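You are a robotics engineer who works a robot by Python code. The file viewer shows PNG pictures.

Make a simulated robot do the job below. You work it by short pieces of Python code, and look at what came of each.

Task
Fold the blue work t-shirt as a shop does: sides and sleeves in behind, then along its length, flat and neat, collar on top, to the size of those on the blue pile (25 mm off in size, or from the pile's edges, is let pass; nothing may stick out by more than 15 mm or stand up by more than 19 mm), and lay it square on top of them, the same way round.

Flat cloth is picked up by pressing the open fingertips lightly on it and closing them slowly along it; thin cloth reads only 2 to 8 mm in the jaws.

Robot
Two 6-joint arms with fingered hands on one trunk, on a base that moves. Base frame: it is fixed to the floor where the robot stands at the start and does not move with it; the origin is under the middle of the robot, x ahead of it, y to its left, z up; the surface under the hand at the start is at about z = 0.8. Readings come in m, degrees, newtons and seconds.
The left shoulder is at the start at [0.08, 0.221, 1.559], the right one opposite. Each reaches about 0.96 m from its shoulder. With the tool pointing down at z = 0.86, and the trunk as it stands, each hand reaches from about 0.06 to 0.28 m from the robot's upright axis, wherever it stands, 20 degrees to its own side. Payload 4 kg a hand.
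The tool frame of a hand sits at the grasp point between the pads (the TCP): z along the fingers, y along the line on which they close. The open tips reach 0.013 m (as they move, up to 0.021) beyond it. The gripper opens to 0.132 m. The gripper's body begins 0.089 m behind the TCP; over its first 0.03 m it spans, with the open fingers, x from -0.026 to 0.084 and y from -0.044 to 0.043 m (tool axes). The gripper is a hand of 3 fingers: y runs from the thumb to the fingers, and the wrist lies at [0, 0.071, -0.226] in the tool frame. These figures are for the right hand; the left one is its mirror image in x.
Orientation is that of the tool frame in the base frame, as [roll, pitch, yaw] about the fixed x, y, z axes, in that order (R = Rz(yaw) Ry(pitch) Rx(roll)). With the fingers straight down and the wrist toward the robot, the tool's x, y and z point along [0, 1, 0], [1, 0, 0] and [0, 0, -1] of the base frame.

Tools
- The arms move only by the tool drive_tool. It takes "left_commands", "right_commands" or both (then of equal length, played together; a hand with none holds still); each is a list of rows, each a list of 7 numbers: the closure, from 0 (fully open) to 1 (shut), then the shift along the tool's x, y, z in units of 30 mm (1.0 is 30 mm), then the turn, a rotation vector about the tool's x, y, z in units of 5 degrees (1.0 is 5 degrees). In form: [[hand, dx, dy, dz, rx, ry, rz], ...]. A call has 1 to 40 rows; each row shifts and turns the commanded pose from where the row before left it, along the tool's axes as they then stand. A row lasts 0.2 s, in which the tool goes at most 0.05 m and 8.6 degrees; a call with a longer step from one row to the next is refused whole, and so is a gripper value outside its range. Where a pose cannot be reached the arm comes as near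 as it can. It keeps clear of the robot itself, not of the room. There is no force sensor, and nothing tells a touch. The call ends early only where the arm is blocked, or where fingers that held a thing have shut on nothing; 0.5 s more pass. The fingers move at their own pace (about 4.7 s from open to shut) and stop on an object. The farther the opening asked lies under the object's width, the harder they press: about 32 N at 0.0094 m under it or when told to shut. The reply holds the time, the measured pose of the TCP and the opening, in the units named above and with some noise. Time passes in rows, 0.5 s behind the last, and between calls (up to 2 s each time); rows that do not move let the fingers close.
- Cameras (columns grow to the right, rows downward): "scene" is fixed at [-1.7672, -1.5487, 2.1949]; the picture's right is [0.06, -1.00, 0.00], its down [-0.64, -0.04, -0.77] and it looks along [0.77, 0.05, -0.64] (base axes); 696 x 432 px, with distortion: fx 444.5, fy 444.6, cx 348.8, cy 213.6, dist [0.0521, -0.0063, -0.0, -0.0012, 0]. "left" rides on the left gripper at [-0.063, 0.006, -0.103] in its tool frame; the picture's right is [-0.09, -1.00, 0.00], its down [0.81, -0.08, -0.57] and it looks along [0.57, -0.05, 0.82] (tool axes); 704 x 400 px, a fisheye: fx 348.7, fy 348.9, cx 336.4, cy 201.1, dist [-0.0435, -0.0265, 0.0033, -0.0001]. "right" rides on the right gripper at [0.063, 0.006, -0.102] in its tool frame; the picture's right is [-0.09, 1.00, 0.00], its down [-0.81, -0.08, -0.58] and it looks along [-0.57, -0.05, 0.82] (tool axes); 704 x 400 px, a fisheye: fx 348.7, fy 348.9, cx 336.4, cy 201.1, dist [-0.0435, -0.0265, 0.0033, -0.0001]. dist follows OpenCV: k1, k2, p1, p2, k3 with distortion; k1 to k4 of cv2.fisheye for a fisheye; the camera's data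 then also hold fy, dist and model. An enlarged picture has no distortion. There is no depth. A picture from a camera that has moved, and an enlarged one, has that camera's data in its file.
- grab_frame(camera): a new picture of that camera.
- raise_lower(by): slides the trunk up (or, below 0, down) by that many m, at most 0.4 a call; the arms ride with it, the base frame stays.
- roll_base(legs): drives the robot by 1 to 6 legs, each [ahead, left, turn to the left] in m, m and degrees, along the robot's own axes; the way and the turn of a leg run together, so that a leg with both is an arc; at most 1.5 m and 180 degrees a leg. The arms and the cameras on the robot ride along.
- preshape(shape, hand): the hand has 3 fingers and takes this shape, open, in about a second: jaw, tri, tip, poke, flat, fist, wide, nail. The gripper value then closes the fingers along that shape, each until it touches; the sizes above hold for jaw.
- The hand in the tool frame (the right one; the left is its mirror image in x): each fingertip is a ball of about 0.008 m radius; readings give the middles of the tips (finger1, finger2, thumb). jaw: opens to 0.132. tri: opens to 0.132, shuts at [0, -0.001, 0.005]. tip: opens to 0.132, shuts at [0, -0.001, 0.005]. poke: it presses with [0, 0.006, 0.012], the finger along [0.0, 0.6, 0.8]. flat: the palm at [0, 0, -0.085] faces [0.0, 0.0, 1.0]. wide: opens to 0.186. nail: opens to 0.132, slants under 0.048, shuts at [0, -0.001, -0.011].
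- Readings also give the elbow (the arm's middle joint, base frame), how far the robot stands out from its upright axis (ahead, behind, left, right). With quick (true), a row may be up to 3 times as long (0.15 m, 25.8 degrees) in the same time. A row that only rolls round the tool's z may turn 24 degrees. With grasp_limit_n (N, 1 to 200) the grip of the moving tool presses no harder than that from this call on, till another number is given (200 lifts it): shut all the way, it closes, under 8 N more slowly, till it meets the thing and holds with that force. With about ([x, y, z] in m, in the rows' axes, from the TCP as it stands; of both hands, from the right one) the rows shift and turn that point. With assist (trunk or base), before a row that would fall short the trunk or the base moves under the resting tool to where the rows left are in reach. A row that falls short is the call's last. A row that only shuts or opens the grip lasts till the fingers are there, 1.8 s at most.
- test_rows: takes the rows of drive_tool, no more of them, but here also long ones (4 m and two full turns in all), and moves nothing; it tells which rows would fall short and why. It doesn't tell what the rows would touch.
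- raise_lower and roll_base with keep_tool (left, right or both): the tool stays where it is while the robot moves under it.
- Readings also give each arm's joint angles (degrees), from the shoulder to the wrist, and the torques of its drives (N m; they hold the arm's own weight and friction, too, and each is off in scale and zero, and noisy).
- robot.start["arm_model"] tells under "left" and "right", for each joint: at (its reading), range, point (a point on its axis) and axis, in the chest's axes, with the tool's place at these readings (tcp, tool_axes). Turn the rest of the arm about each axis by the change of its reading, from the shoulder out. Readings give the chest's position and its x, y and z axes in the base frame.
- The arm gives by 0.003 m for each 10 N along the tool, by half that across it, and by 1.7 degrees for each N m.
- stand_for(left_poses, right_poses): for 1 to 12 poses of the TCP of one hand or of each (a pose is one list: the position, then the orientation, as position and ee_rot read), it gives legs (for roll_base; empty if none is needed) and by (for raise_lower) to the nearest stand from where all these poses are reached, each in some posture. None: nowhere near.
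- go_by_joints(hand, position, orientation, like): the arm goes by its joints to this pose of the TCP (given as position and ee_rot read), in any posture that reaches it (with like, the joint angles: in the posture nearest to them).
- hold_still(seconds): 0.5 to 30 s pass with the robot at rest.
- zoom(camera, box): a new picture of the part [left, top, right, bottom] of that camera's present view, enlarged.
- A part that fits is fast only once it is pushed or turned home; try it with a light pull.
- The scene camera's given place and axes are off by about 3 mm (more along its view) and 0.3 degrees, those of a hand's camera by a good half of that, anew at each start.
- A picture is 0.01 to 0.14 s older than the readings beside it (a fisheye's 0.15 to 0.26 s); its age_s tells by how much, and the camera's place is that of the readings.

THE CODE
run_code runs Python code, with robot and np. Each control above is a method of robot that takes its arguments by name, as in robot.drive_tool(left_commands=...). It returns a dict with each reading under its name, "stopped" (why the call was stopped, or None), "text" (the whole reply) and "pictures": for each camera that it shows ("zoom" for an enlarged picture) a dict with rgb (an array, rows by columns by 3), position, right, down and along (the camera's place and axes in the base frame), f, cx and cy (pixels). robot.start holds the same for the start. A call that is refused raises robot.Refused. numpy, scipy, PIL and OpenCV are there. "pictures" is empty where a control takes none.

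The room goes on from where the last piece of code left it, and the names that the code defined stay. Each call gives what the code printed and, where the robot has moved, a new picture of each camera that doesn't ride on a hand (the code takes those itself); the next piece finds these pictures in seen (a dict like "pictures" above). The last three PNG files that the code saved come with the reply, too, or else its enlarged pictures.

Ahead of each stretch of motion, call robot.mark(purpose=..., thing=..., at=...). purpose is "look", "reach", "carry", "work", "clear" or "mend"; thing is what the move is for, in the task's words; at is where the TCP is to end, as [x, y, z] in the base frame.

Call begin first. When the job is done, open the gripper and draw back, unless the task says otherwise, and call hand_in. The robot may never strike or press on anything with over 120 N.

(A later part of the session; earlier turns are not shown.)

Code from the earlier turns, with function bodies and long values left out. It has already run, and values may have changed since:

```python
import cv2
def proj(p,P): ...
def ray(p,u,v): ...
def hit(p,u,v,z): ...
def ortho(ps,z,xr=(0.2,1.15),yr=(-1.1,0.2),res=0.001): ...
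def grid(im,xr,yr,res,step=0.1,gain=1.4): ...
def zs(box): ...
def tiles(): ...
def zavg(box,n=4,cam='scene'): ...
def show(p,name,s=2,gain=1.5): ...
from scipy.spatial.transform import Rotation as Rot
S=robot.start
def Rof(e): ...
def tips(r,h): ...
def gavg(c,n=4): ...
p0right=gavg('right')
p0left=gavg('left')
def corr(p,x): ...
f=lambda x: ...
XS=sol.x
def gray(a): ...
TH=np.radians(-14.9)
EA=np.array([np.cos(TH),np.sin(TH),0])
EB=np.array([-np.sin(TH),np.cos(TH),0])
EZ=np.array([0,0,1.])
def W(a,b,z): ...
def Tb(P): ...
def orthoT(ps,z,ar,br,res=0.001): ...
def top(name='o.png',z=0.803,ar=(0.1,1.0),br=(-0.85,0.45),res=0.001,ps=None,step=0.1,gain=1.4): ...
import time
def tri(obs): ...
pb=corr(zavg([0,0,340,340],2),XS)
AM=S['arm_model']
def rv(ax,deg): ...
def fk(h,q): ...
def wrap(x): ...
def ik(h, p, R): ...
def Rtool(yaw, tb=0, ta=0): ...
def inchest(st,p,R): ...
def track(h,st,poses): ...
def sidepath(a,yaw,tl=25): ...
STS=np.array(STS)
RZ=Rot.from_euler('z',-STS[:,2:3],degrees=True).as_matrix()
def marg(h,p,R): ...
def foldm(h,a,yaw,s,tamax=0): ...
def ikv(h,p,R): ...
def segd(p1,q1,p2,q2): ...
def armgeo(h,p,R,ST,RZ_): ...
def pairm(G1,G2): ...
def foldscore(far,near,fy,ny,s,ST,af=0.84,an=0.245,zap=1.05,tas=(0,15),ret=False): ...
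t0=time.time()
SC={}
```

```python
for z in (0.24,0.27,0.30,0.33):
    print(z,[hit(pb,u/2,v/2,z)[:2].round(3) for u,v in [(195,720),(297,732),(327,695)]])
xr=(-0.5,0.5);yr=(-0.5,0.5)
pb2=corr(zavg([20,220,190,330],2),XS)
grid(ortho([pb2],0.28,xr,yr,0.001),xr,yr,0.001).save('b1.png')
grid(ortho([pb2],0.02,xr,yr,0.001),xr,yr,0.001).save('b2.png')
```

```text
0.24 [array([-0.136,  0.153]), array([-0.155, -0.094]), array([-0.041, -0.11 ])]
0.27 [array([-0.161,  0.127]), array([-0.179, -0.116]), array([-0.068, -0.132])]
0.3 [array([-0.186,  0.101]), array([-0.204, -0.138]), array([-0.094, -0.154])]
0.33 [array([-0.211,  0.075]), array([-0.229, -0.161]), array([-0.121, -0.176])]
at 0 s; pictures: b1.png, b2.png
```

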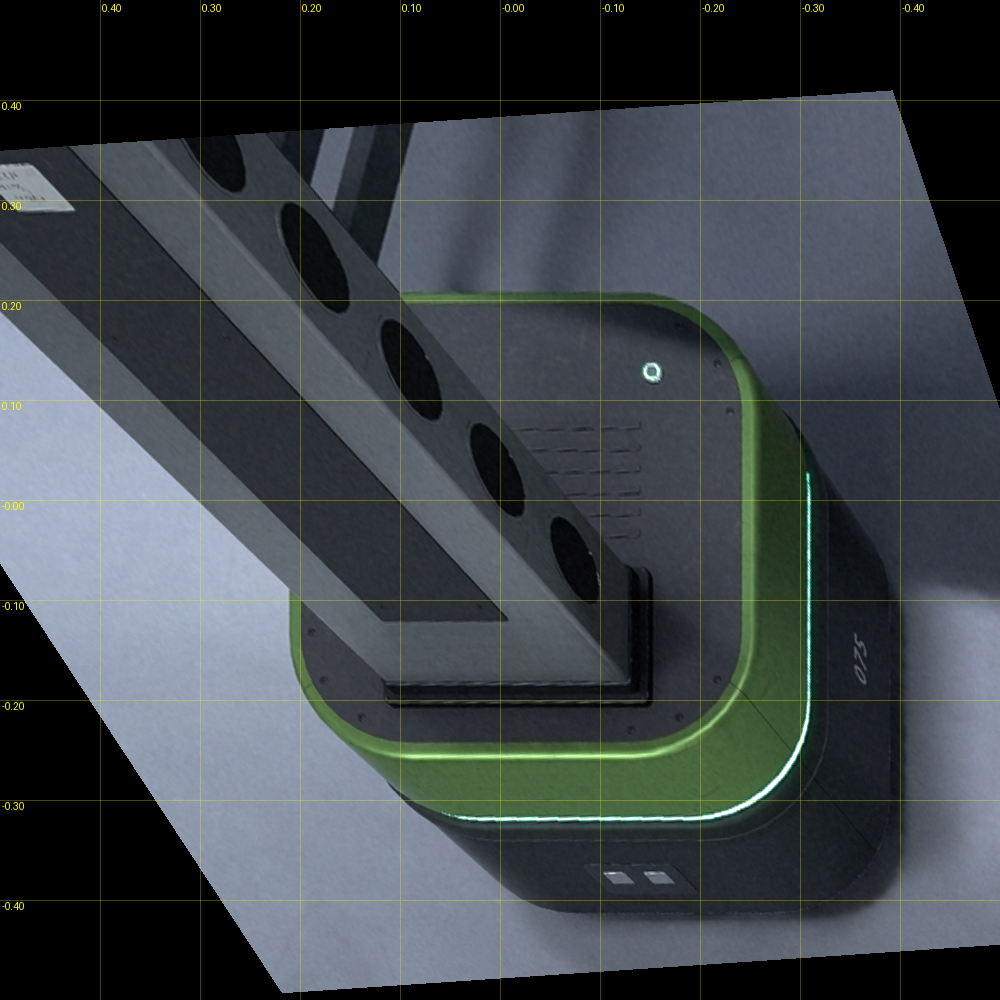

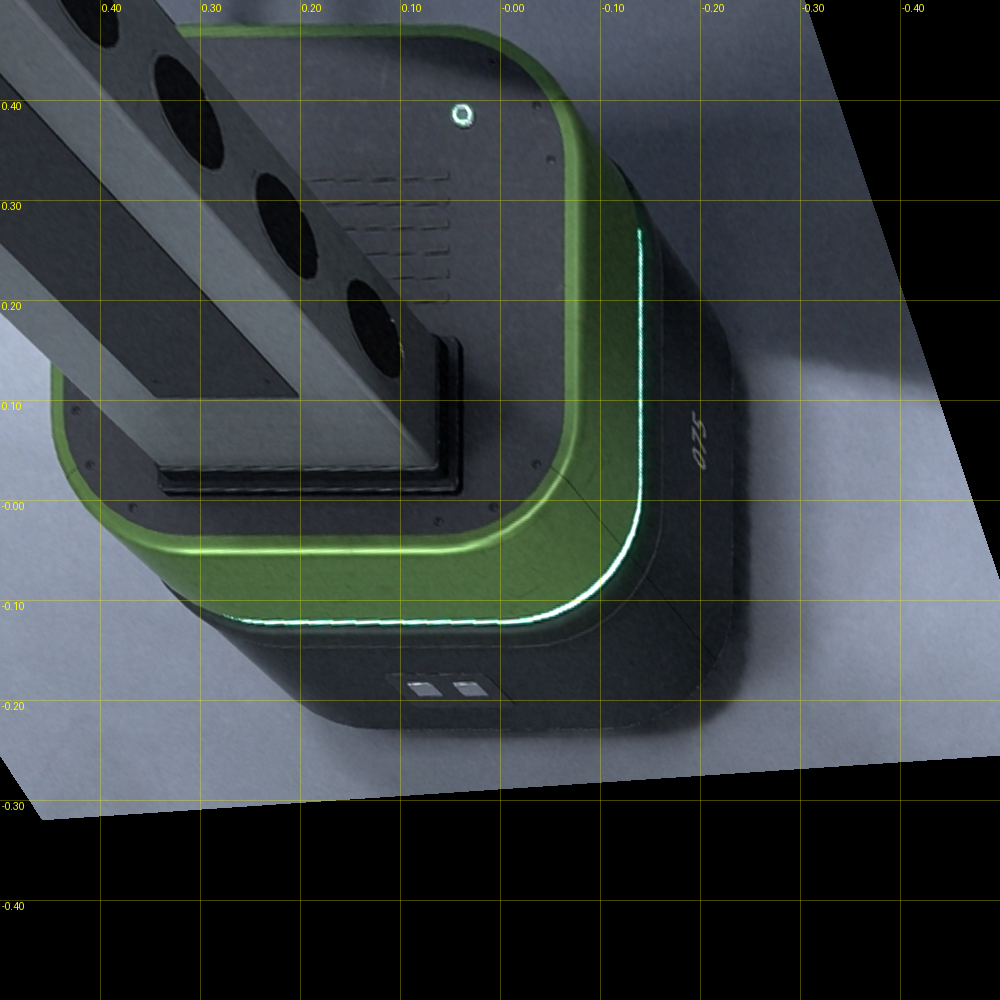

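```python
def RtoolV(yaw,tb,ta):
    return (Rot.from_euler('y',-np.asarray(ta)[:,None],degrees=True)*Rot.from_euler('x',np.asarray(tb)[:,None],degrees=True)*Rot.from_euler('z',(np.asarray(yaw)-0.)[:,None],degrees=True)).as_matrix()@Rtool(0)
def evalpair(ST,poses,cloth=True):
    RZ_=Rot.from_euler('z',-ST[:,2:3],degrees=True).as_matrix()
    G={h:armgeo(h,poses[h][0],poses[h][1],ST,RZ_) for h in poses}
    m=pairm(G['left'],G['right'])
    if cloth:
        A=G['left']['segs'][4][1]; B=G['right']['segs'][4][1]
        for h in G:
            for s_ in G[h]['segs'][1:3]:
                for dz in (0,0.1): m=np.minimum(m,300*(segd(s_[0],s_[1],A-[0,0,dz],B-[0,0,dz])-s_[2]-0.02))
    # wall
    for h in G:
        for i,rad in ((3,0.055),(5,0.03)):
            P=G[h]['segs'][i][0 if i==3 else 1]+[0.0056,0,0]; aa=np.einsum('nji,nj->ni',RZ_,P)[:,0]+ST[:,0]
            m=np.minimum(m,600*(0.92-aa-rad))
    return m,G
def standm(ST):
    hd=np.radians(ST[:,2]); cm=np.max([x*np.cos(hd)-y*np.sin(hd) for x in (-0.175,-0.05) for y in (-.125,.125)],0)
    m=300*(0.19-ST[:,0]-cm)
    m=np.minimum(m,300*(np.hypot(np.maximum(0.24-ST[:,0],0),np.maximum(0.30-ST[:,1],0))-0.29))
    return np.minimum(m,300*(np.hypot(np.maximum(0.24-ST[:,0],0),np.maximum(ST[:,1]+0.68,0))-0.29))
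def foldobj(X,far,near,fy,ny,s,af=0.84,an=0.245,det=False,run=0.26,rise=0.24):
    ST=X[:,:4]; b0=-0.038+s*0.142; n=len(X); ms=[standm(ST)]; Gs=[]
    for f,endt in [(0,0),(0.5,0),(1,0),(0.5,1),(0,1)]:
        P=lambda a: np.tile([a,b0-s*run*f+s*0.02*endt,0.812+rise*f],(n,1))
        e=-s*15*endt*(1-f)
        m,G=evalpair(ST,{far:(P(af),RtoolV(fy+X[:,8],X[:,4]*f+e,X[:,5]*f)),near:(P(an),RtoolV(ny+X[:,9],X[:,6]*f+e,X[:,7]*f))})
        ms.append(m); Gs.append(G)
    if det: return ms,Gs
    return np.min(ms,0)
def cem(fn,lo,hi,n=1500,it=30,seed=0):
    rg=np.random.default_rng(seed); lo=np.array(lo,float);hi=np.array(hi,float); X=rg.uniform(lo,hi,(n*6,len(lo))); 
    f=fn(X)
    for _ in range(it):
        k=np.argsort(-f)[:n//10]; E=X[k]; fe=f[k]
        Xn=np.clip(E[rg.integers(len(E),size=n)]+0.6*(E[rg.integers(len(E),size=n)]-E[rg.integers(len(E),size=n)]),lo,hi)
        X=np.vstack([E,Xn]); f=np.r_[fe,fn(Xn)]
    k=f.argmax(); return X[k],f[k]
t0=time.time(); OPT={}
for far,near,fy,hr in [('right','left',90,(-10,100)),('left','right',-90,(-100,10))]:
    for ny in (90,-90):
        for s in (1,-1):
            x,f_=cem(lambda X:foldobj(X,far,near,fy,ny,s),[-0.15,-0.6,hr[0],1.15,-45,0,-45,-15,-10,-10],[0.24,0.4,hr[1],1.58,45,15,45,15,10,10],n=800,it=25)
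            OPT[far,ny,s]=x; print(far,ny,s,x.round(2),round(f_,1))
print(time.time()-t0)
```

```text
right 90 1 [  0.02   0.02  70.25   1.39 -12.03  14.55 -45.    12.85   9.97  10.  ] 18.7
right 90 -1 [  0.     0.01  34.63   1.37  44.66  14.78 -43.63  -9.47   9.75   9.7 ] 16.8
right -90 1 [  0.07  -0.04  74.6    1.42 -45.     0.09 -44.9   14.69   8.75  -9.81] 4.5
right -90 -1 [  0.02  -0.36  75.06   1.4   44.66  14.43  44.84 -15.     9.77 -10.  ] 18.5
left 90 1 [ -0.07   0.21 -80.64   1.29 -39.57   0.35 -45.    14.54 -10.     9.49] 8.8
left 90 -1 [  0.07  -0.42 -30.78   1.44  41.97   2.15  44.68 -12.36 -10.     7.44] 6.4
left -90 1 [  0.    -0.08 -34.3    1.37 -44.98  14.74  43.85 -11.06  -9.69 -10.  ] 16.5
left -90 -1 [  0.03  -0.11 -67.06   1.39   6.46  13.77  44.85   9.93 -10.    -6.28] 18.8
14.174843311309814
at 0 s; pictures: none, as the robot has not moved
```

```python
pw=corr(zavg([90,40,190,125],2),XS); show(pw,'w.png',2); print(pw['f']*2/np.linalg.norm(np.array([0.67,-0.22,1.17])-pw['position']),'px per m', proj(pw,[0.6687,-0.2207,1.172])*2)
def both(X,far,near,fy,ny):
    XL=X[:,[0,1,2,3,4,5,6,7,12,13]]; XR=X[:,[0,1,2,3,8,9,10,11,12,13]]
    return np.minimum(foldobj(XL,far,near,fy,ny,1,af=0.835),foldobj(XR,far,near,fy,ny,-1,af=0.835))
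for far,near,fy,ny,hr in [('right','left',90,90,(-10,100)),('left','right',-90,-90,(-100,10))]:
    lo=[-0.15,-0.6,hr[0],1.15]+[-35,0,-35,-10]*2+[-5,-5]; hi=[0.24,0.4,hr[1],1.58]+[35,12,35,10]*2+[5,5]
    x,f_=cem(lambda X:both(X,far,near,fy,ny),lo,hi,n=1000,it=40); print(far,x.round(2),round(f_,1)); OPT[far,'both']=x
    for s in (1,-1):
        x,f_=cem(lambda X:foldobj(X,far,near,fy,ny,s,af=0.835),lo[:8]+lo[-2:],hi[:8]+hi[-2:],n=800,it=30); print(far,s,x.round(2),round(f_,1)); OPT[far,ny,s]=x
```

```text
1549.6198466772662 px per m [757.62192739 322.52937479]
right [  0.02   0.1   46.18   1.34   5.29   3.37 -35.    10.   -34.57   1.65 -30.82   6.71   4.92  -4.7 ] 1.6
right 1 [  0.04   0.03  68.86   1.4   -2.55  12.   -34.99  10.     4.97   3.5 ] 15.5
right -1 [  0.08   0.01  29.03   1.47  34.33  11.03 -35.    -7.09   3.1    2.93] 12.2
left [  0.05  -0.26 -31.43   1.35  34.78   1.38  17.8    7.07 -15.03   0.   -15.58   3.08  -4.86  -4.5 ] 4.3
left 1 [  0.05  -0.09 -32.89   1.44 -34.88  12.    33.88  -8.    -4.95  -3.82] 12.6
left -1 [  0.08  -0.37 -22.86   1.4  -33.71   0.    34.58  -7.81  -5.     3.59] 15.7
at 0 s; pictures: w.png
```

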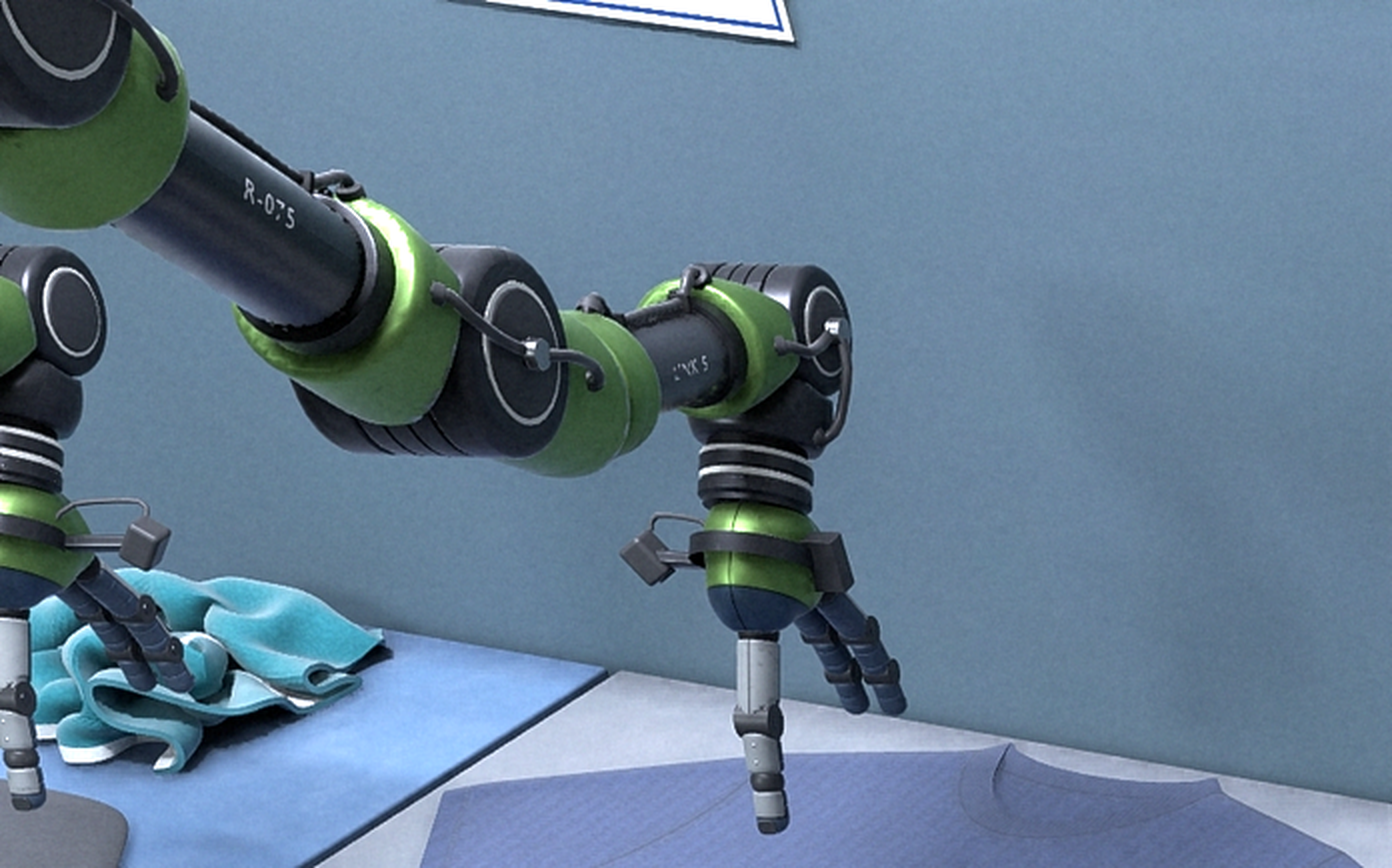

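```python
from scipy.spatial.transform import Slerp
RT=np.stack([EA,EB,EZ],1)   # table -> base
LAST=S; CMD={}; GR={'left':0.,'right':0.}
def meas(h,r=None):
    r=r or LAST; return RT.T@np.array(r[h+'_position']), RT.T@Rof(r[h+'_ee_rot'])
def sync():
    for h in ('left','right'): CMD[h]=meas(h)
def stand(r=None):
    r=r or LAST; x,y,hd=r['robot x, y, heading']; p=RT.T@np.array([x,y,0]); return np.array([p[0],p[1],hd-np.degrees(TH),r['chest position'][2]])
def report(r=None):
    r=r or LAST; print('t',r['time'],'stopped',r['stopped'],'stand',stand(r).round(3))
    for h in ('left','right'):
        p,R=meas(h,r); tp=Tb(tips(r,h))
        print(h,p.round(4),'err mm',((p-CMD[h][0])*1000).round(1),'deg',np.degrees(Rot.from_matrix(R@CMD[h][1].T).as_rotvec()).round(1),'open',r[h+'_opening'],'tipz',tp[:,2].round(4),'q',r[h+'_joint angles'],'tq',r[h+'_joint torques'])
def mkrows(h,path):
    p,R=CMD[h]; rows=[]
    for p2,R2,c in path:
        rows.append([float(c)]+list(R.T@(np.array(p2)-p)/0.03)+list(np.degrees(Rot.from_matrix(R.T@R2).as_rotvec())/5)); p,R=np.array(p2,float),R2
    return [[float(v) for v in r] for r in rows]
def check(paths,st=None,cloth=False,verbose=True):
    st=stand() if st is None else np.array(st); n=max(len(v) for v in paths.values()); poses={}
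    for h in ('left','right'):
        pa=paths.get(h) or [(CMD[h][0],CMD[h][1],0)]*n
        poses[h]=(np.array([x[0] for x in pa]),np.array([x[1] for x in pa]))
    m,G=evalpair(np.tile(st,(n,1)),poses,cloth)
    if verbose: print('margin',m.round(0)); [print(h,'jm',G[h]['m'].round(0),'\n  q_end',G[h]['q'][-1].round(0)) for h in G]
    return m,G
def play(paths,test=False,**kw):
    global LAST
    args={h+'_commands':mkrows(h,pa) for h,pa in paths.items()}
    if test: r=robot.test_rows(**args); print(r['text'][:900]); return r
    r=robot.drive_tool(**args,**kw); LAST=r
    for h,pa in paths.items(): CMD[h]=(np.array(pa[-1][0],float),pa[-1][1]); GR[h]=pa[-1][2]
    if r['stopped']: print('STOPPED',r['stopped'])
    report(); return r
def seg(A,B,n,c,ease=True):
    sl=Slerp([0,1],Rot.from_matrix([A[1],B[1]])); out=[]
    for i in range(1,n+1):
        t=i/n; t=(0.5*t+0.5*(t*t*(3-2*t))) if ease else t
        out.append((np.array(A[0])*(1-t)+np.array(B[0])*t,sl(t).as_matrix(),c))
    return out
def legto(a0,b0,hd):
    s=stand(); d=rv([0,0,1],-s[2])@np.array([a0-s[0],b0-s[1],0]); th=np.radians(hd-s[2])
    if abs(th)>1e-4:
        V=np.array([[np.sin(th),-(1-np.cos(th))],[1-np.cos(th),np.sin(th)]])/th; d=np.linalg.solve(V,d[:2])
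    return [float(d[0]),float(d[1]),float(hd-s[2])]
def mark(purpose,thing,p): robot.mark(purpose=purpose,thing=thing,at=[float(v) for v in RT@np.array(p)])
sync(); print(stand())
stR=(0.08,0.01,29,1.47)
goal={'right':([0.838,-0.181,0.945],Rtool(93,0,3)),'left':([0.244,-0.181,0.945],Rtool(93))}
mark('reach','blue work t-shirt',[0.838,-0.181,0.82])
LAST=robot.roll_base(legs=[legto(*stR[:3])]); sync(); report()
paths={h:seg(CMD[h],goal[h],22,0.545) for h in goal}
check(paths); play(paths,test=True);
```

```text
[-0.00068353 -0.00132015 14.9         1.5586    ]
t 2.1 stopped None stand [ 0.079  0.012 29.     1.559]
left [0.496  0.4933 0.9424] err mm [0. 0. 0.] deg [0. 0. 0.] open 0.132 tipz [0.9369 0.9372 0.9387] q [0.0, 38.8, 0.0, 37.0, 0.0, -115.7, 0.0] tq [-0.22, 20.36, -0.68, 5.11, -0.36, -0.3, -0.15]
right [0.7106 0.1069 0.9435] err mm [0. 0. 0.] deg [0. 0. 0.] open 0.132 tipz [0.9393 0.9381 0.9393] q [0.0, 38.7, 0.0, 37.4, 0.0, -116.0, 0.0] tq [0.0, 19.61, 1.17, 5.1, -0.07, -0.55, 0.0]
margin [ -3.  -6.  -9. -10. -11. -11. -10.  -7.  -4.   1.   6.  10.  13.  15.  18.  21.  23.  26.  26.  23.  20.  17.]
left jm [ -3.  -6.  -9. -10. -11. -11. -10.  -7.  -4.   1.   6.  12.  19.  25.  31.  37.  36.  31.  26.  23.  20.  17.] 
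  q_end [-90.   4.   0.  90.  20. -58. 149.]
right jm [-0. -0. -0. -0.  0.  1.  1.  3.  4.  6.  8. 10. 13. 15. 18. 21. 23. 26. 29. 31. 33. 35.] 
  q_end [ 26.  33.   0.  47. -41. -80. -82.]
left hand would fall short: row 1, 2, 3, 4, 5, 6, 7, 8, 9, 10, 11, 12, 13, 14, 15, 16, 17, 18, 19, 20, 21, 22 (row 1: joint 5 at its end (1 is at the shoulder); short by 0.016 m and 1.0 degrees; another posture of the arm reaches the last pose; with assist the robot looks for a place from which the rows are in reach)
left fingertips at the last pose, as now bent (base frame): [[0.216, -0.168, 0.941], [0.192, -0.163, 0.941], [0.173, -0.311, 0.942]]
right fingertips at the last pose, as now bent (base frame): [[0.766, -0.316, 0.94], [0.79, -0.321, 0.941], [0.747, -0.464, 0.942]]
at 2 s; pictures: scene
```

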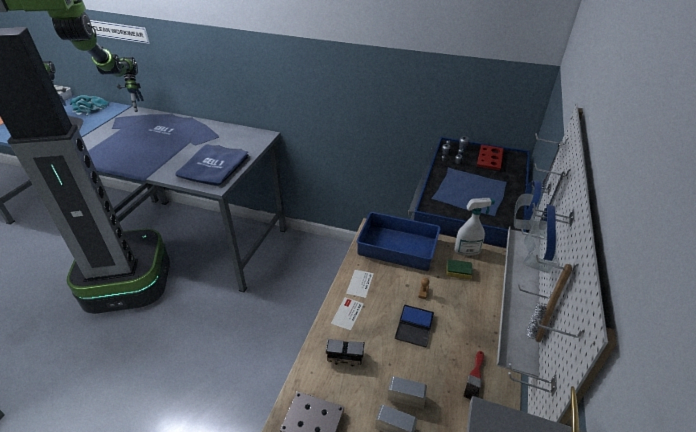

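```python
p1right=gavg('right',2)
def jpath(h,B,n,c,st=None):
    st=stand() if st is None else st; ST=np.array([st]); RZ_=Rot.from_euler('z',-ST[:,2:3],degrees=True).as_matrix()
    q0=armgeo(h,CMD[h][0],CMD[h][1],ST,RZ_)['q'][0]; q1=armgeo(h,B[0],B[1],ST,RZ_)['q'][0]
    Rz=RZ_[0].T; off=np.array([st[0],st[1],st[3]])
    def F(q): p,R,_=fk(h,q); return Rz@(p+[0.0056,0,0])+off, Rot.from_matrix(Rz@R).as_matrix()
    e0=CMD[h][0]-F(q0)[0]; e1=np.array(B[0])-F(q1)[0]; out=[]
    for i in range(1,n+1):
        t=i/n; t=0.5*t+0.5*t*t*(3-2*t); p,R=F(q0*(1-t)+q1*t); out.append((p+e0*(1-t)+e1*t,R,c))
    out[-1]=(np.array(B[0],float),B[1],c); return out
pl=seg(CMD['left'],goal['left'],24,0.545)
pl=[(p,R@rv([1,0,0],-28*np.sin(np.pi*min(1,(i+1)/20)**0.8)),c) for i,(p,R,c) in enumerate(pl)]
pr_=seg(CMD['right'],goal['right'],24,0.545)
pr_=[(p,R@rv([1,0,0],-8*np.sin(np.pi*min(1,(i+1)/20)**0.6)),c) for i,(p,R,c) in enumerate(pr_)]
paths={'left':pl,'right':pr_}
check(paths); r=play(paths,test=True)
print(max(np.linalg.norm(x[4:])*5 for x in mkrows('left',pl)))
```

```text
margin [-2. -1. -1. -0.  0.  1.  2.  3.  4.  5.  7.  9. 11. 13. 15. 18. 20. 22. 25. 27. 25. 22. 19. 17.]
left jm [-2. -1.  1.  3.  6.  8. 10. 11. 13. 14. 15. 17. 19. 22. 25. 29. 33. 35. 32. 29. 25. 22. 19. 17.] 
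  q_end [-90.   4.   0.  90.  20. -58. 149.]
right jm [-1. -1. -1. -0.  0.  1.  2.  3.  4.  5.  7.  9. 11. 13. 15. 18. 20. 22. 25. 27. 29. 31. 33. 35.] 
  q_end [ 26.  33.   0.  47. -41. -80. -82.]
left hand would fall short: row 1, 2, 3, 4, 5, 6, 7, 8, 9, 10, 11, 12, 13, 14, 15, 16, 17, 18, 19, 20, 21, 22, 23, 24 (row 1: joint 5 at its end (1 is at the shoulder); short by 0.016 m and 7.0 degrees; another posture of the arm reaches the last pose; with assist the robot looks for a place from which the rows are in reach)
right hand would fall short: row 1 (row 1: joint 5 at its end (1 is at the shoulder); short by 0.004 m and 2.0 degrees; another posture of the arm reaches the last pose; with assist the robot looks for a place from which the rows are in reach)
left fingertips at the last pose, as now bent (base frame): [[0.216, -0.168, 0.941], [0.192, -0.163, 0.941], [0.173, -0.311, 0.942]]
right fingertips at the last pose, as now bent (base frame): [[0.766, -0.316, 0.94], [0.79, -0.321, 0.941], [0.747, -0.464, 0.942]]
8.04070346138641
at 2 s; pictures: scene
```

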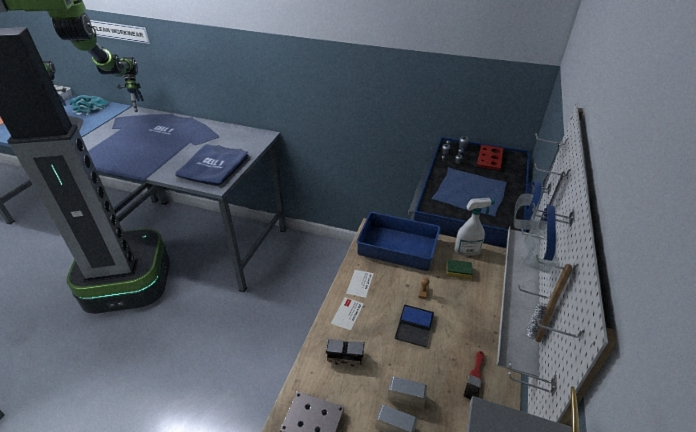

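```python
def jpath(h,B,n,c,st=None,lead=None):
    st=stand() if st is None else st; ST=np.array([st]); RZ_=Rot.from_euler('z',-ST[:,2:3],degrees=True).as_matrix()
    q0=armgeo(h,CMD[h][0],CMD[h][1],ST,RZ_)['q'][0]; q1=armgeo(h,B[0],B[1],ST,RZ_)['q'][0]
    Rz=RZ_[0].T; off=np.array([st[0],st[1],st[3]])
    def F(q): p,R,_=fk(h,q); return Rz@(p+[0.0056,0,0])+off, Rot.from_matrix(Rz@R).as_matrix()
    e0=CMD[h][0]-F(q0)[0]; e1=np.array(B[0])-F(q1)[0]; out=[]
    for i in range(1,n+1):
        t0=i/n; t=0.5*t0+0.5*t0*t0*(3-2*t0); tt=np.full(7,t)
        if lead: tt[5]=1-(1-t0)**lead
        p,R=F(q0*(1-tt)+q1*tt); out.append((p+e0*(1-t)+e1*t,R,c))
    out[-1]=(np.array(B[0],float),B[1],c); return out
paths={h:jpath(h,goal[h],26,0.545,lead=1.6) for h in goal}
check(paths); r=play(paths,test=True)
for h in paths:
    print(np.array([x[0] for x in paths[h]])[::2].round(3).T); rw=np.array(mkrows(h,paths[h])); print(np.linalg.norm(rw[:,1:4],axis=1).max()*30,np.linalg.norm(rw[:,4:],axis=1).max()*5)
```

```text
margin [ 2.  4.  6.  8. 10. 12. 14. 15. 17. 19. 20. 22. 23. 19. 17. 14. 12. 13. 16. 20. 24. 25. 24. 21. 19. 17.]
left jm [ 4.  7. 10. 13. 17. 20. 22. 25. 28. 31. 33. 36. 38. 40. 42. 44. 45. 41. 37. 33. 30. 27. 24. 21. 19. 17.] 
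  q_end [-90.   4.   0.  90.  20. -58. 149.]
right jm [ 2.  4.  6.  8. 10. 12. 14. 15. 17. 19. 20. 22. 23. 25. 26. 27. 28. 29. 30. 31. 32. 33. 34. 34. 34. 35.] 
  q_end [ 26.  33.   0.  47. -41. -80. -82.]
every row is in reach
left fingertips at the last pose, as now bent (base frame): [[0.216, -0.168, 0.94], [0.192, -0.163, 0.94], [0.174, -0.311, 0.941]]
right fingertips at the last pose, as now bent (base frame): [[0.766, -0.316, 0.94], [0.79, -0.321, 0.941], [0.747, -0.464, 0.942]]
[[ 0.721  0.742  0.763  0.783  0.802  0.817  0.83   0.838  0.843  0.846  0.845  0.843  0.84 ]
 [ 0.106  0.1    0.088  0.072  0.052  0.028 -0.    -0.03  -0.062 -0.093 -0.123 -0.15  -0.172]
 [ 0.941  0.937  0.934  0.933  0.933  0.933  0.934  0.935  0.936  0.938  0.94   0.942  0.944]]
15.988540208181702 3.349468047173663
[[ 0.514  0.55   0.584  0.61   0.622  0.618  0.595  0.556  0.504  0.443  0.379  0.318  0.266]
 [ 0.487  0.462  0.421  0.365  0.296  0.219  0.139  0.061 -0.01  -0.071 -0.118 -0.153 -0.175]
 [ 0.937  0.929  0.925  0.924  0.925  0.926  0.927  0.927  0.928  0.929  0.932  0.937  0.943]]
44.198764052152676 4.314189904067559
at 2 s; pictures: scene
```

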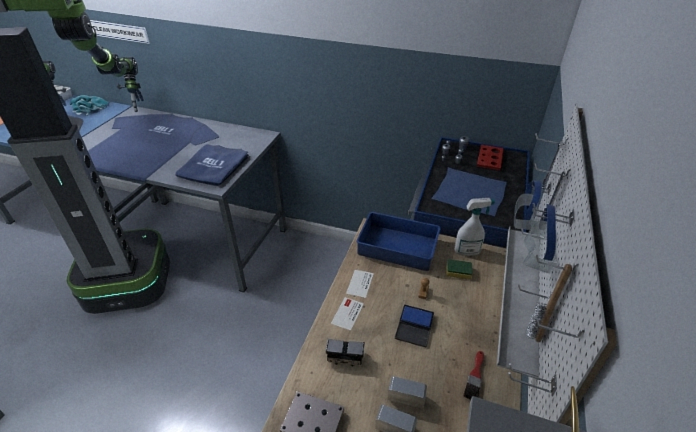

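```python
mark('reach','blue work t-shirt',[0.838,-0.181,0.855])
play(paths)
p2={h:gavg(h,2) for h in ('left','right')}
h0=LAST['chest position'][2]
LAST=robot.raise_lower(by=-0.09)
for h in CMD: CMD[h]=(CMD[h][0]+[0,0,-0.09],CMD[h][1])
report(); print(LAST['left_fingertips'],LAST['right_fingertips'])
p3={h:gavg(h,3) for h in ('left','right')}
for h in p3: show(p3[h],h+'.png')
```

```text
t 8.6 stopped None stand [ 0.079  0.012 29.     1.559]
left [ 0.2442 -0.1818  0.9452] err mm [ 0.2 -0.8  0.2] deg [ 0.1 -0.1 -0.1] open 0.0595 tipz [0.9408 0.9403 0.9408] q [-90.1, 3.3, 0.0, 90.5, 19.1, -58.3, 149.1] tq [-0.82, 10.54, -0.41, 6.2, -0.23, 0.5, -0.12]
right [ 0.8368 -0.1813  0.9461] err mm [-1.2 -0.3  1.1] deg [-0.  -0.1 -0. ] open 0.0595 tipz [0.9408 0.9422 0.9421] q [25.5, 31.7, 0.0, 50.0, -40.8, -81.5, -82.2] tq [-0.76, 18.21, 0.92, 6.62, -0.47, -0.24, -0.18]
t 10.2 stopped None stand [ 0.079  0.012 29.     1.469]
left [ 0.2446 -0.1817  0.8562] err mm [ 0.6 -0.7  1.2] deg [ 0.1 -0.1 -0.1] open 0.0595 tipz [0.8518 0.8513 0.8518] q [-90.1, 3.3, 0.0, 90.7, 19.1, -58.3, 149.1] tq [-0.96, 10.4, -1.02, 6.35, -0.2, 0.52, -0.07]
right [ 0.8373 -0.1809  0.8563] err mm [-0.7  0.1  1.3] deg [-0.  -0.1 -0. ] open 0.0595 tipz [0.851  0.8524 0.8523] q [25.4, 31.9, 0.0, 49.8, -40.8, -81.5, -82.1] tq [-0.62, 18.17, 1.2, 7.18, -0.49, -0.02, 0.11]
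[[-0.0123, 0.038, 0.0045], [0.0109, 0.0385, 0.0049], [-0.0002, -0.0386, 0.0043]] [[0.0121, 0.0376, 0.0045], [-0.0112, 0.0378, 0.0044], [0.0006, -0.0382, 0.0041]]
at 10 s; pictures: scene, left.png, right.png
```

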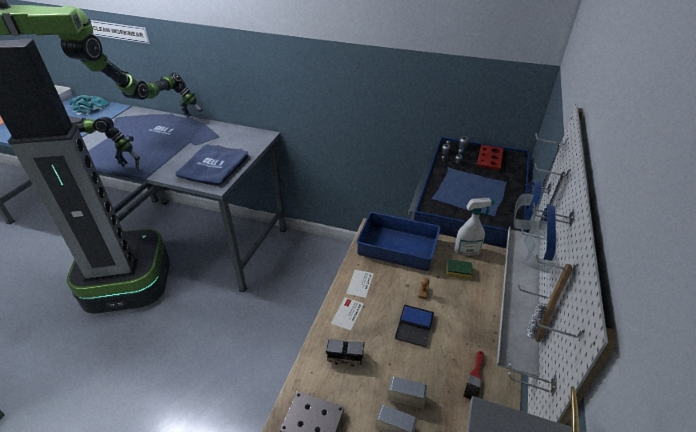

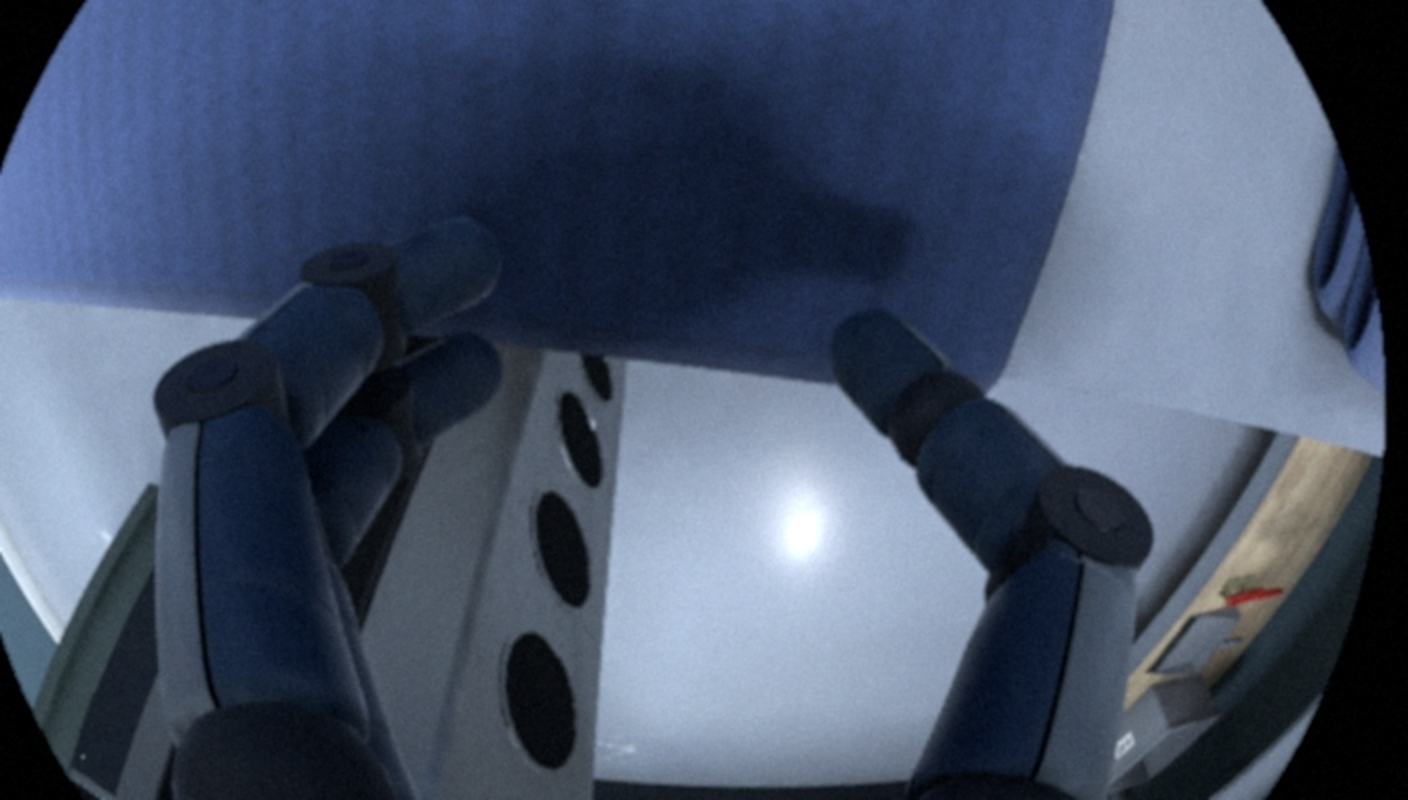

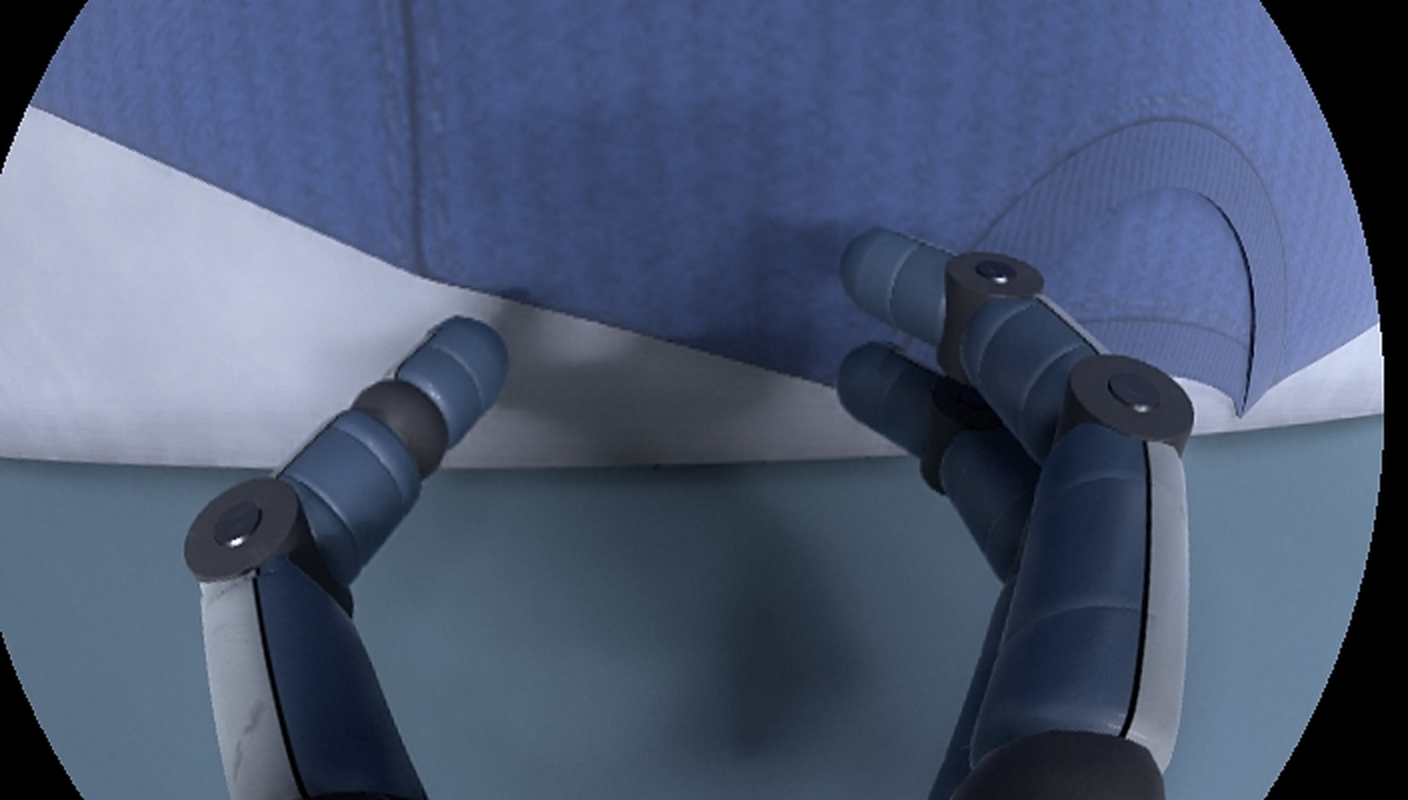

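```python
def edge_a(p,z,a0,b0,hw=0.015,bw=0.02):
    im=orthoT([p],z,(a0-hw,a0+hw),(b0-bw,b0+bw),0.00025).astype(float).sum(2).mean(1)
    g=np.abs(np.gradient(cv2.GaussianBlur(im[:,None],(0,0),3)[:,0])); i=g.argmax(); return round(a0+hw-i*0.00025,4)
for z in (0.796,0.80,0.804):
    print(z,'back',[edge_a(p,z,0.913,b) for p,b in ((p0right,-0.33),(p0right,0.08),(p2['right'],-0.2),(p3['right'],-0.2))],
     'front',[edge_a(p,z,0.217,b) for p,b in ((p0right,-0.36),(p0left,0.3),(p2['left'],-0.4),(p3['left'],-0.37))])
def match(pa,pb_,z,ac,bc,hw):
    A=gray(orthoT([pa],z,(ac-hw,ac+hw),(bc-hw,bc+hw),0.00025)); B=gray(orthoT([pb_],z,(ac-hw-.008,ac+hw+.008),(bc-hw-.008,bc+hw+.008),0.00025))
    m=cv2.matchTemplate(B,A,cv2.TM_CCOEFF_NORMED); i,j=np.unravel_index(m.argmax(),m.shape); return -(i-32)*.25,-(j-32)*.25,round(float(m.max()),2)
for z in (0.799,0.802,0.805,0.808):
    print(z,'seam',match(p0right,p3['right'],z,0.838,-0.248,0.015),match(p2['right'],p3['right'],z,0.838,-0.248,0.015),'text',match(p0right,p1right,z,0.70,-0.06,0.03))
top('o.png',z=0.802,ar=(0.7,0.95),br=(-0.35,0.05),res=0.0004,ps=[p3['right']],step=0.05)
top('o2.png',z=0.802,ar=(0.15,0.4),br=(-0.4,0.0),res=0.0004,ps=[p3['left']],step=0.05)
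```

```text
0.796 back [np.float64(0.9178), np.float64(0.919), np.float64(0.915), np.float64(0.9172)] front [np.float64(0.2095), np.float64(0.2138), np.float64(0.2165), np.float64(0.2172)]
0.8 back [np.float64(0.9135), np.float64(0.9142), np.float64(0.9125), np.float64(0.9135)] front [np.float64(0.2162), np.float64(0.219), np.float64(0.218), np.float64(0.2192)]
0.804 back [np.float64(0.909), np.float64(0.9095), np.float64(0.9102), np.float64(0.9098)] front [np.float64(0.223), np.float64(0.2242), np.float64(0.2192), np.float64(0.2215)]
0.799 seam (np.float64(-0.5), np.float64(3.25), 0.98) (np.float64(1.5), np.float64(-0.5), 0.99) text (np.float64(-3.5), np.float64(-5.25), 0.97)
0.802 seam (np.float64(0.25), np.float64(0.75), 0.97) (np.float64(1.0), np.float64(0.0), 0.99) text (np.float64(-2.75), np.float64(-3.25), 0.97)
0.805 seam (np.float64(1.0), np.float64(-1.75), 0.98) (np.float64(0.25), np.float64(0.25), 0.99) text (np.float64(-2.0), np.float64(-1.25), 0.97)
0.808 seam (np.float64(-0.5), np.float64(-8.0), 0.97) (np.float64(-0.5), np.float64(0.5), 0.98) text (np.float64(-1.25), np.float64(0.75), 0.97)
at 10 s; pictures: o.png, o2.png
```

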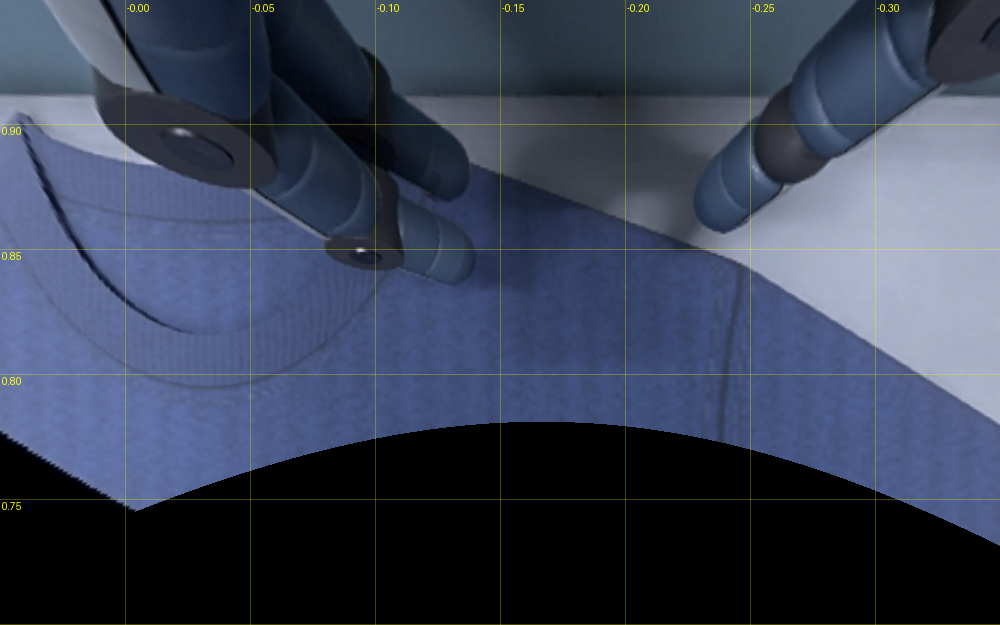

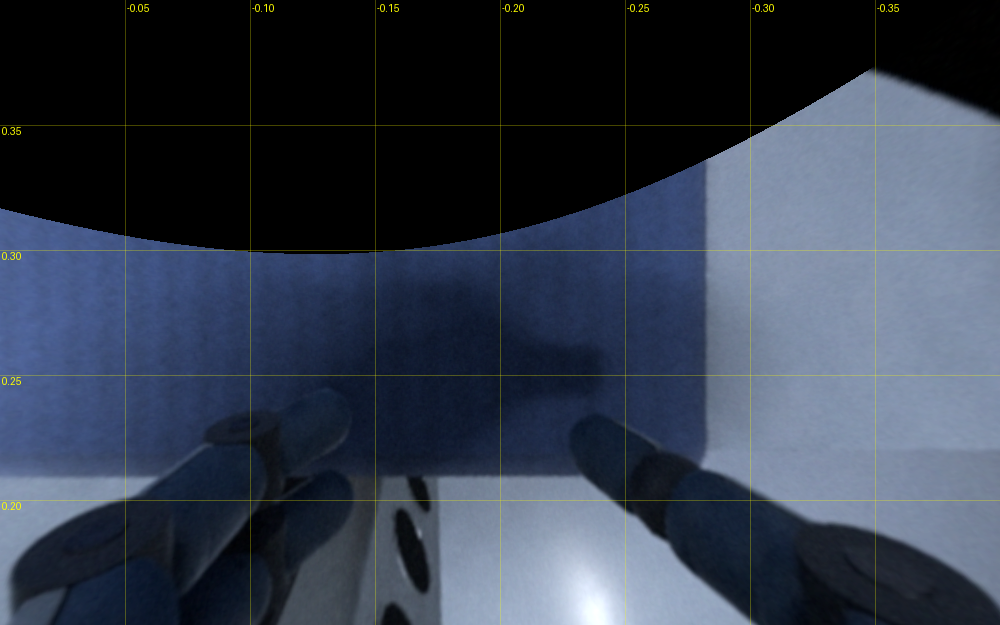

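```python
def rd(n=12):
    rs=[robot.grab_frame(camera='left') for _ in range(n)]
    out={}
    for h in ('left','right'):
        out[h]=dict(tq=np.mean([r[h+'_joint torques'] for r in rs],0),p=np.mean([meas(h,r)[0] for r in rs],0),ft=np.mean([r[h+'_fingertips'] for r in rs],0),o=np.mean([r[h+'_opening'] for r in rs]))
        print(h,'p',out[h]['p'].round(4),'d',((out[h]['p']-CMD[h][0])*1000).round(1),'tq',out[h]['tq'].round(2),'o',round(out[h]['o'],4),'ft',out[h]['ft'].round(4).tolist())
    return out
rd()
def to(goals,n,c=None,ease=True,**kw):
    return play({h:seg(CMD[h],(g[0],g[1] if g[1] is not None else CMD[h][1]),n,GR[h] if c is None else c,ease) for h,g in goals.items()},**kw)
mark('reach','blue work t-shirt',[0.838,-0.179,0.814])
to({'right':([0.838,-0.179,0.8165],Rtool(92,0,1.5)),'left':([0.245,-0.179,0.8165],Rtool(92))},5)
rd();
```

```text
Traceback (most recent call last):
  File "code22", line 9, in <module>
    rd()
    ~~^^
  File "code22", line 6, in rd
    out[h]=dict(tq=np.mean([r[h+'_joint torques'] for r in rs],0),p=np.mean([meas(h,r)[0] for r in rs],0),ft=np.mean([r[h+'_fingertips'] for r in rs],0),o=np.mean([r[h+'_opening'] for r in rs]))
                            ~^^^^^^^^^^^^^^^^^^^^
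KeyError: 'left_joint torques'
at 10 s; pictures: none, as the robot has not moved
```

```python
print(robot.grab_frame(camera='left').keys())
def to(goals,n,c=None,ease=True,**kw):
    return play({h:seg(CMD[h],(g[0],g[1] if g[1] is not None else CMD[h][1]),n,GR[h] if c is None else c,ease) for h,g in goals.items()},**kw)
mark('reach','blue work t-shirt',[0.838,-0.179,0.814])
to({'right':([0.838,-0.179,0.8155],Rtool(92,0,1.5)),'left':([0.245,-0.179,0.8155],Rtool(92))},6)
print(LAST['left_fingertips'],LAST['right_fingertips'])
p4={h:gavg(h,3) for h in ('left','right')}
for h in p4: show(p4[h],h+'.png',gain=2)
```

```text
dict_keys(['stopped', 'text', 'taken', 'pictures'])
t 11.9 stopped None stand [ 0.079  0.012 29.     1.469]
left [ 0.2446 -0.1793  0.8165] err mm [-0.4 -0.3  1. ] deg [ 0.3  0.1 -0. ] open 0.0595 tipz [0.8122 0.8118 0.812 ] q [-89.7, 3.9, 0.0, 83.3, 21.6, -52.7, 144.8] tq [-0.36, 10.09, -0.83, 5.14, -0.06, 0.66, -0.16]
right [ 0.8374 -0.1793  0.8168] err mm [-0.6 -0.3  1.3] deg [ 0.1 -0.2  0. ] open 0.0595 tipz [0.8119 0.8127 0.8127] q [25.4, 38.4, 0.0, 31.1, -42.0, -74.1, -74.1] tq [0.22, 19.29, 0.61, 4.86, -0.55, -0.18, -0.04]
[[-0.0123, 0.038, 0.0045], [0.0109, 0.0385, 0.0049], [-0.0002, -0.0386, 0.0043]] [[0.0121, 0.0376, 0.0045], [-0.0112, 0.0378, 0.0044], [0.0006, -0.0382, 0.0041]]
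at 12 s; pictures: scene, left.png, right.png
```

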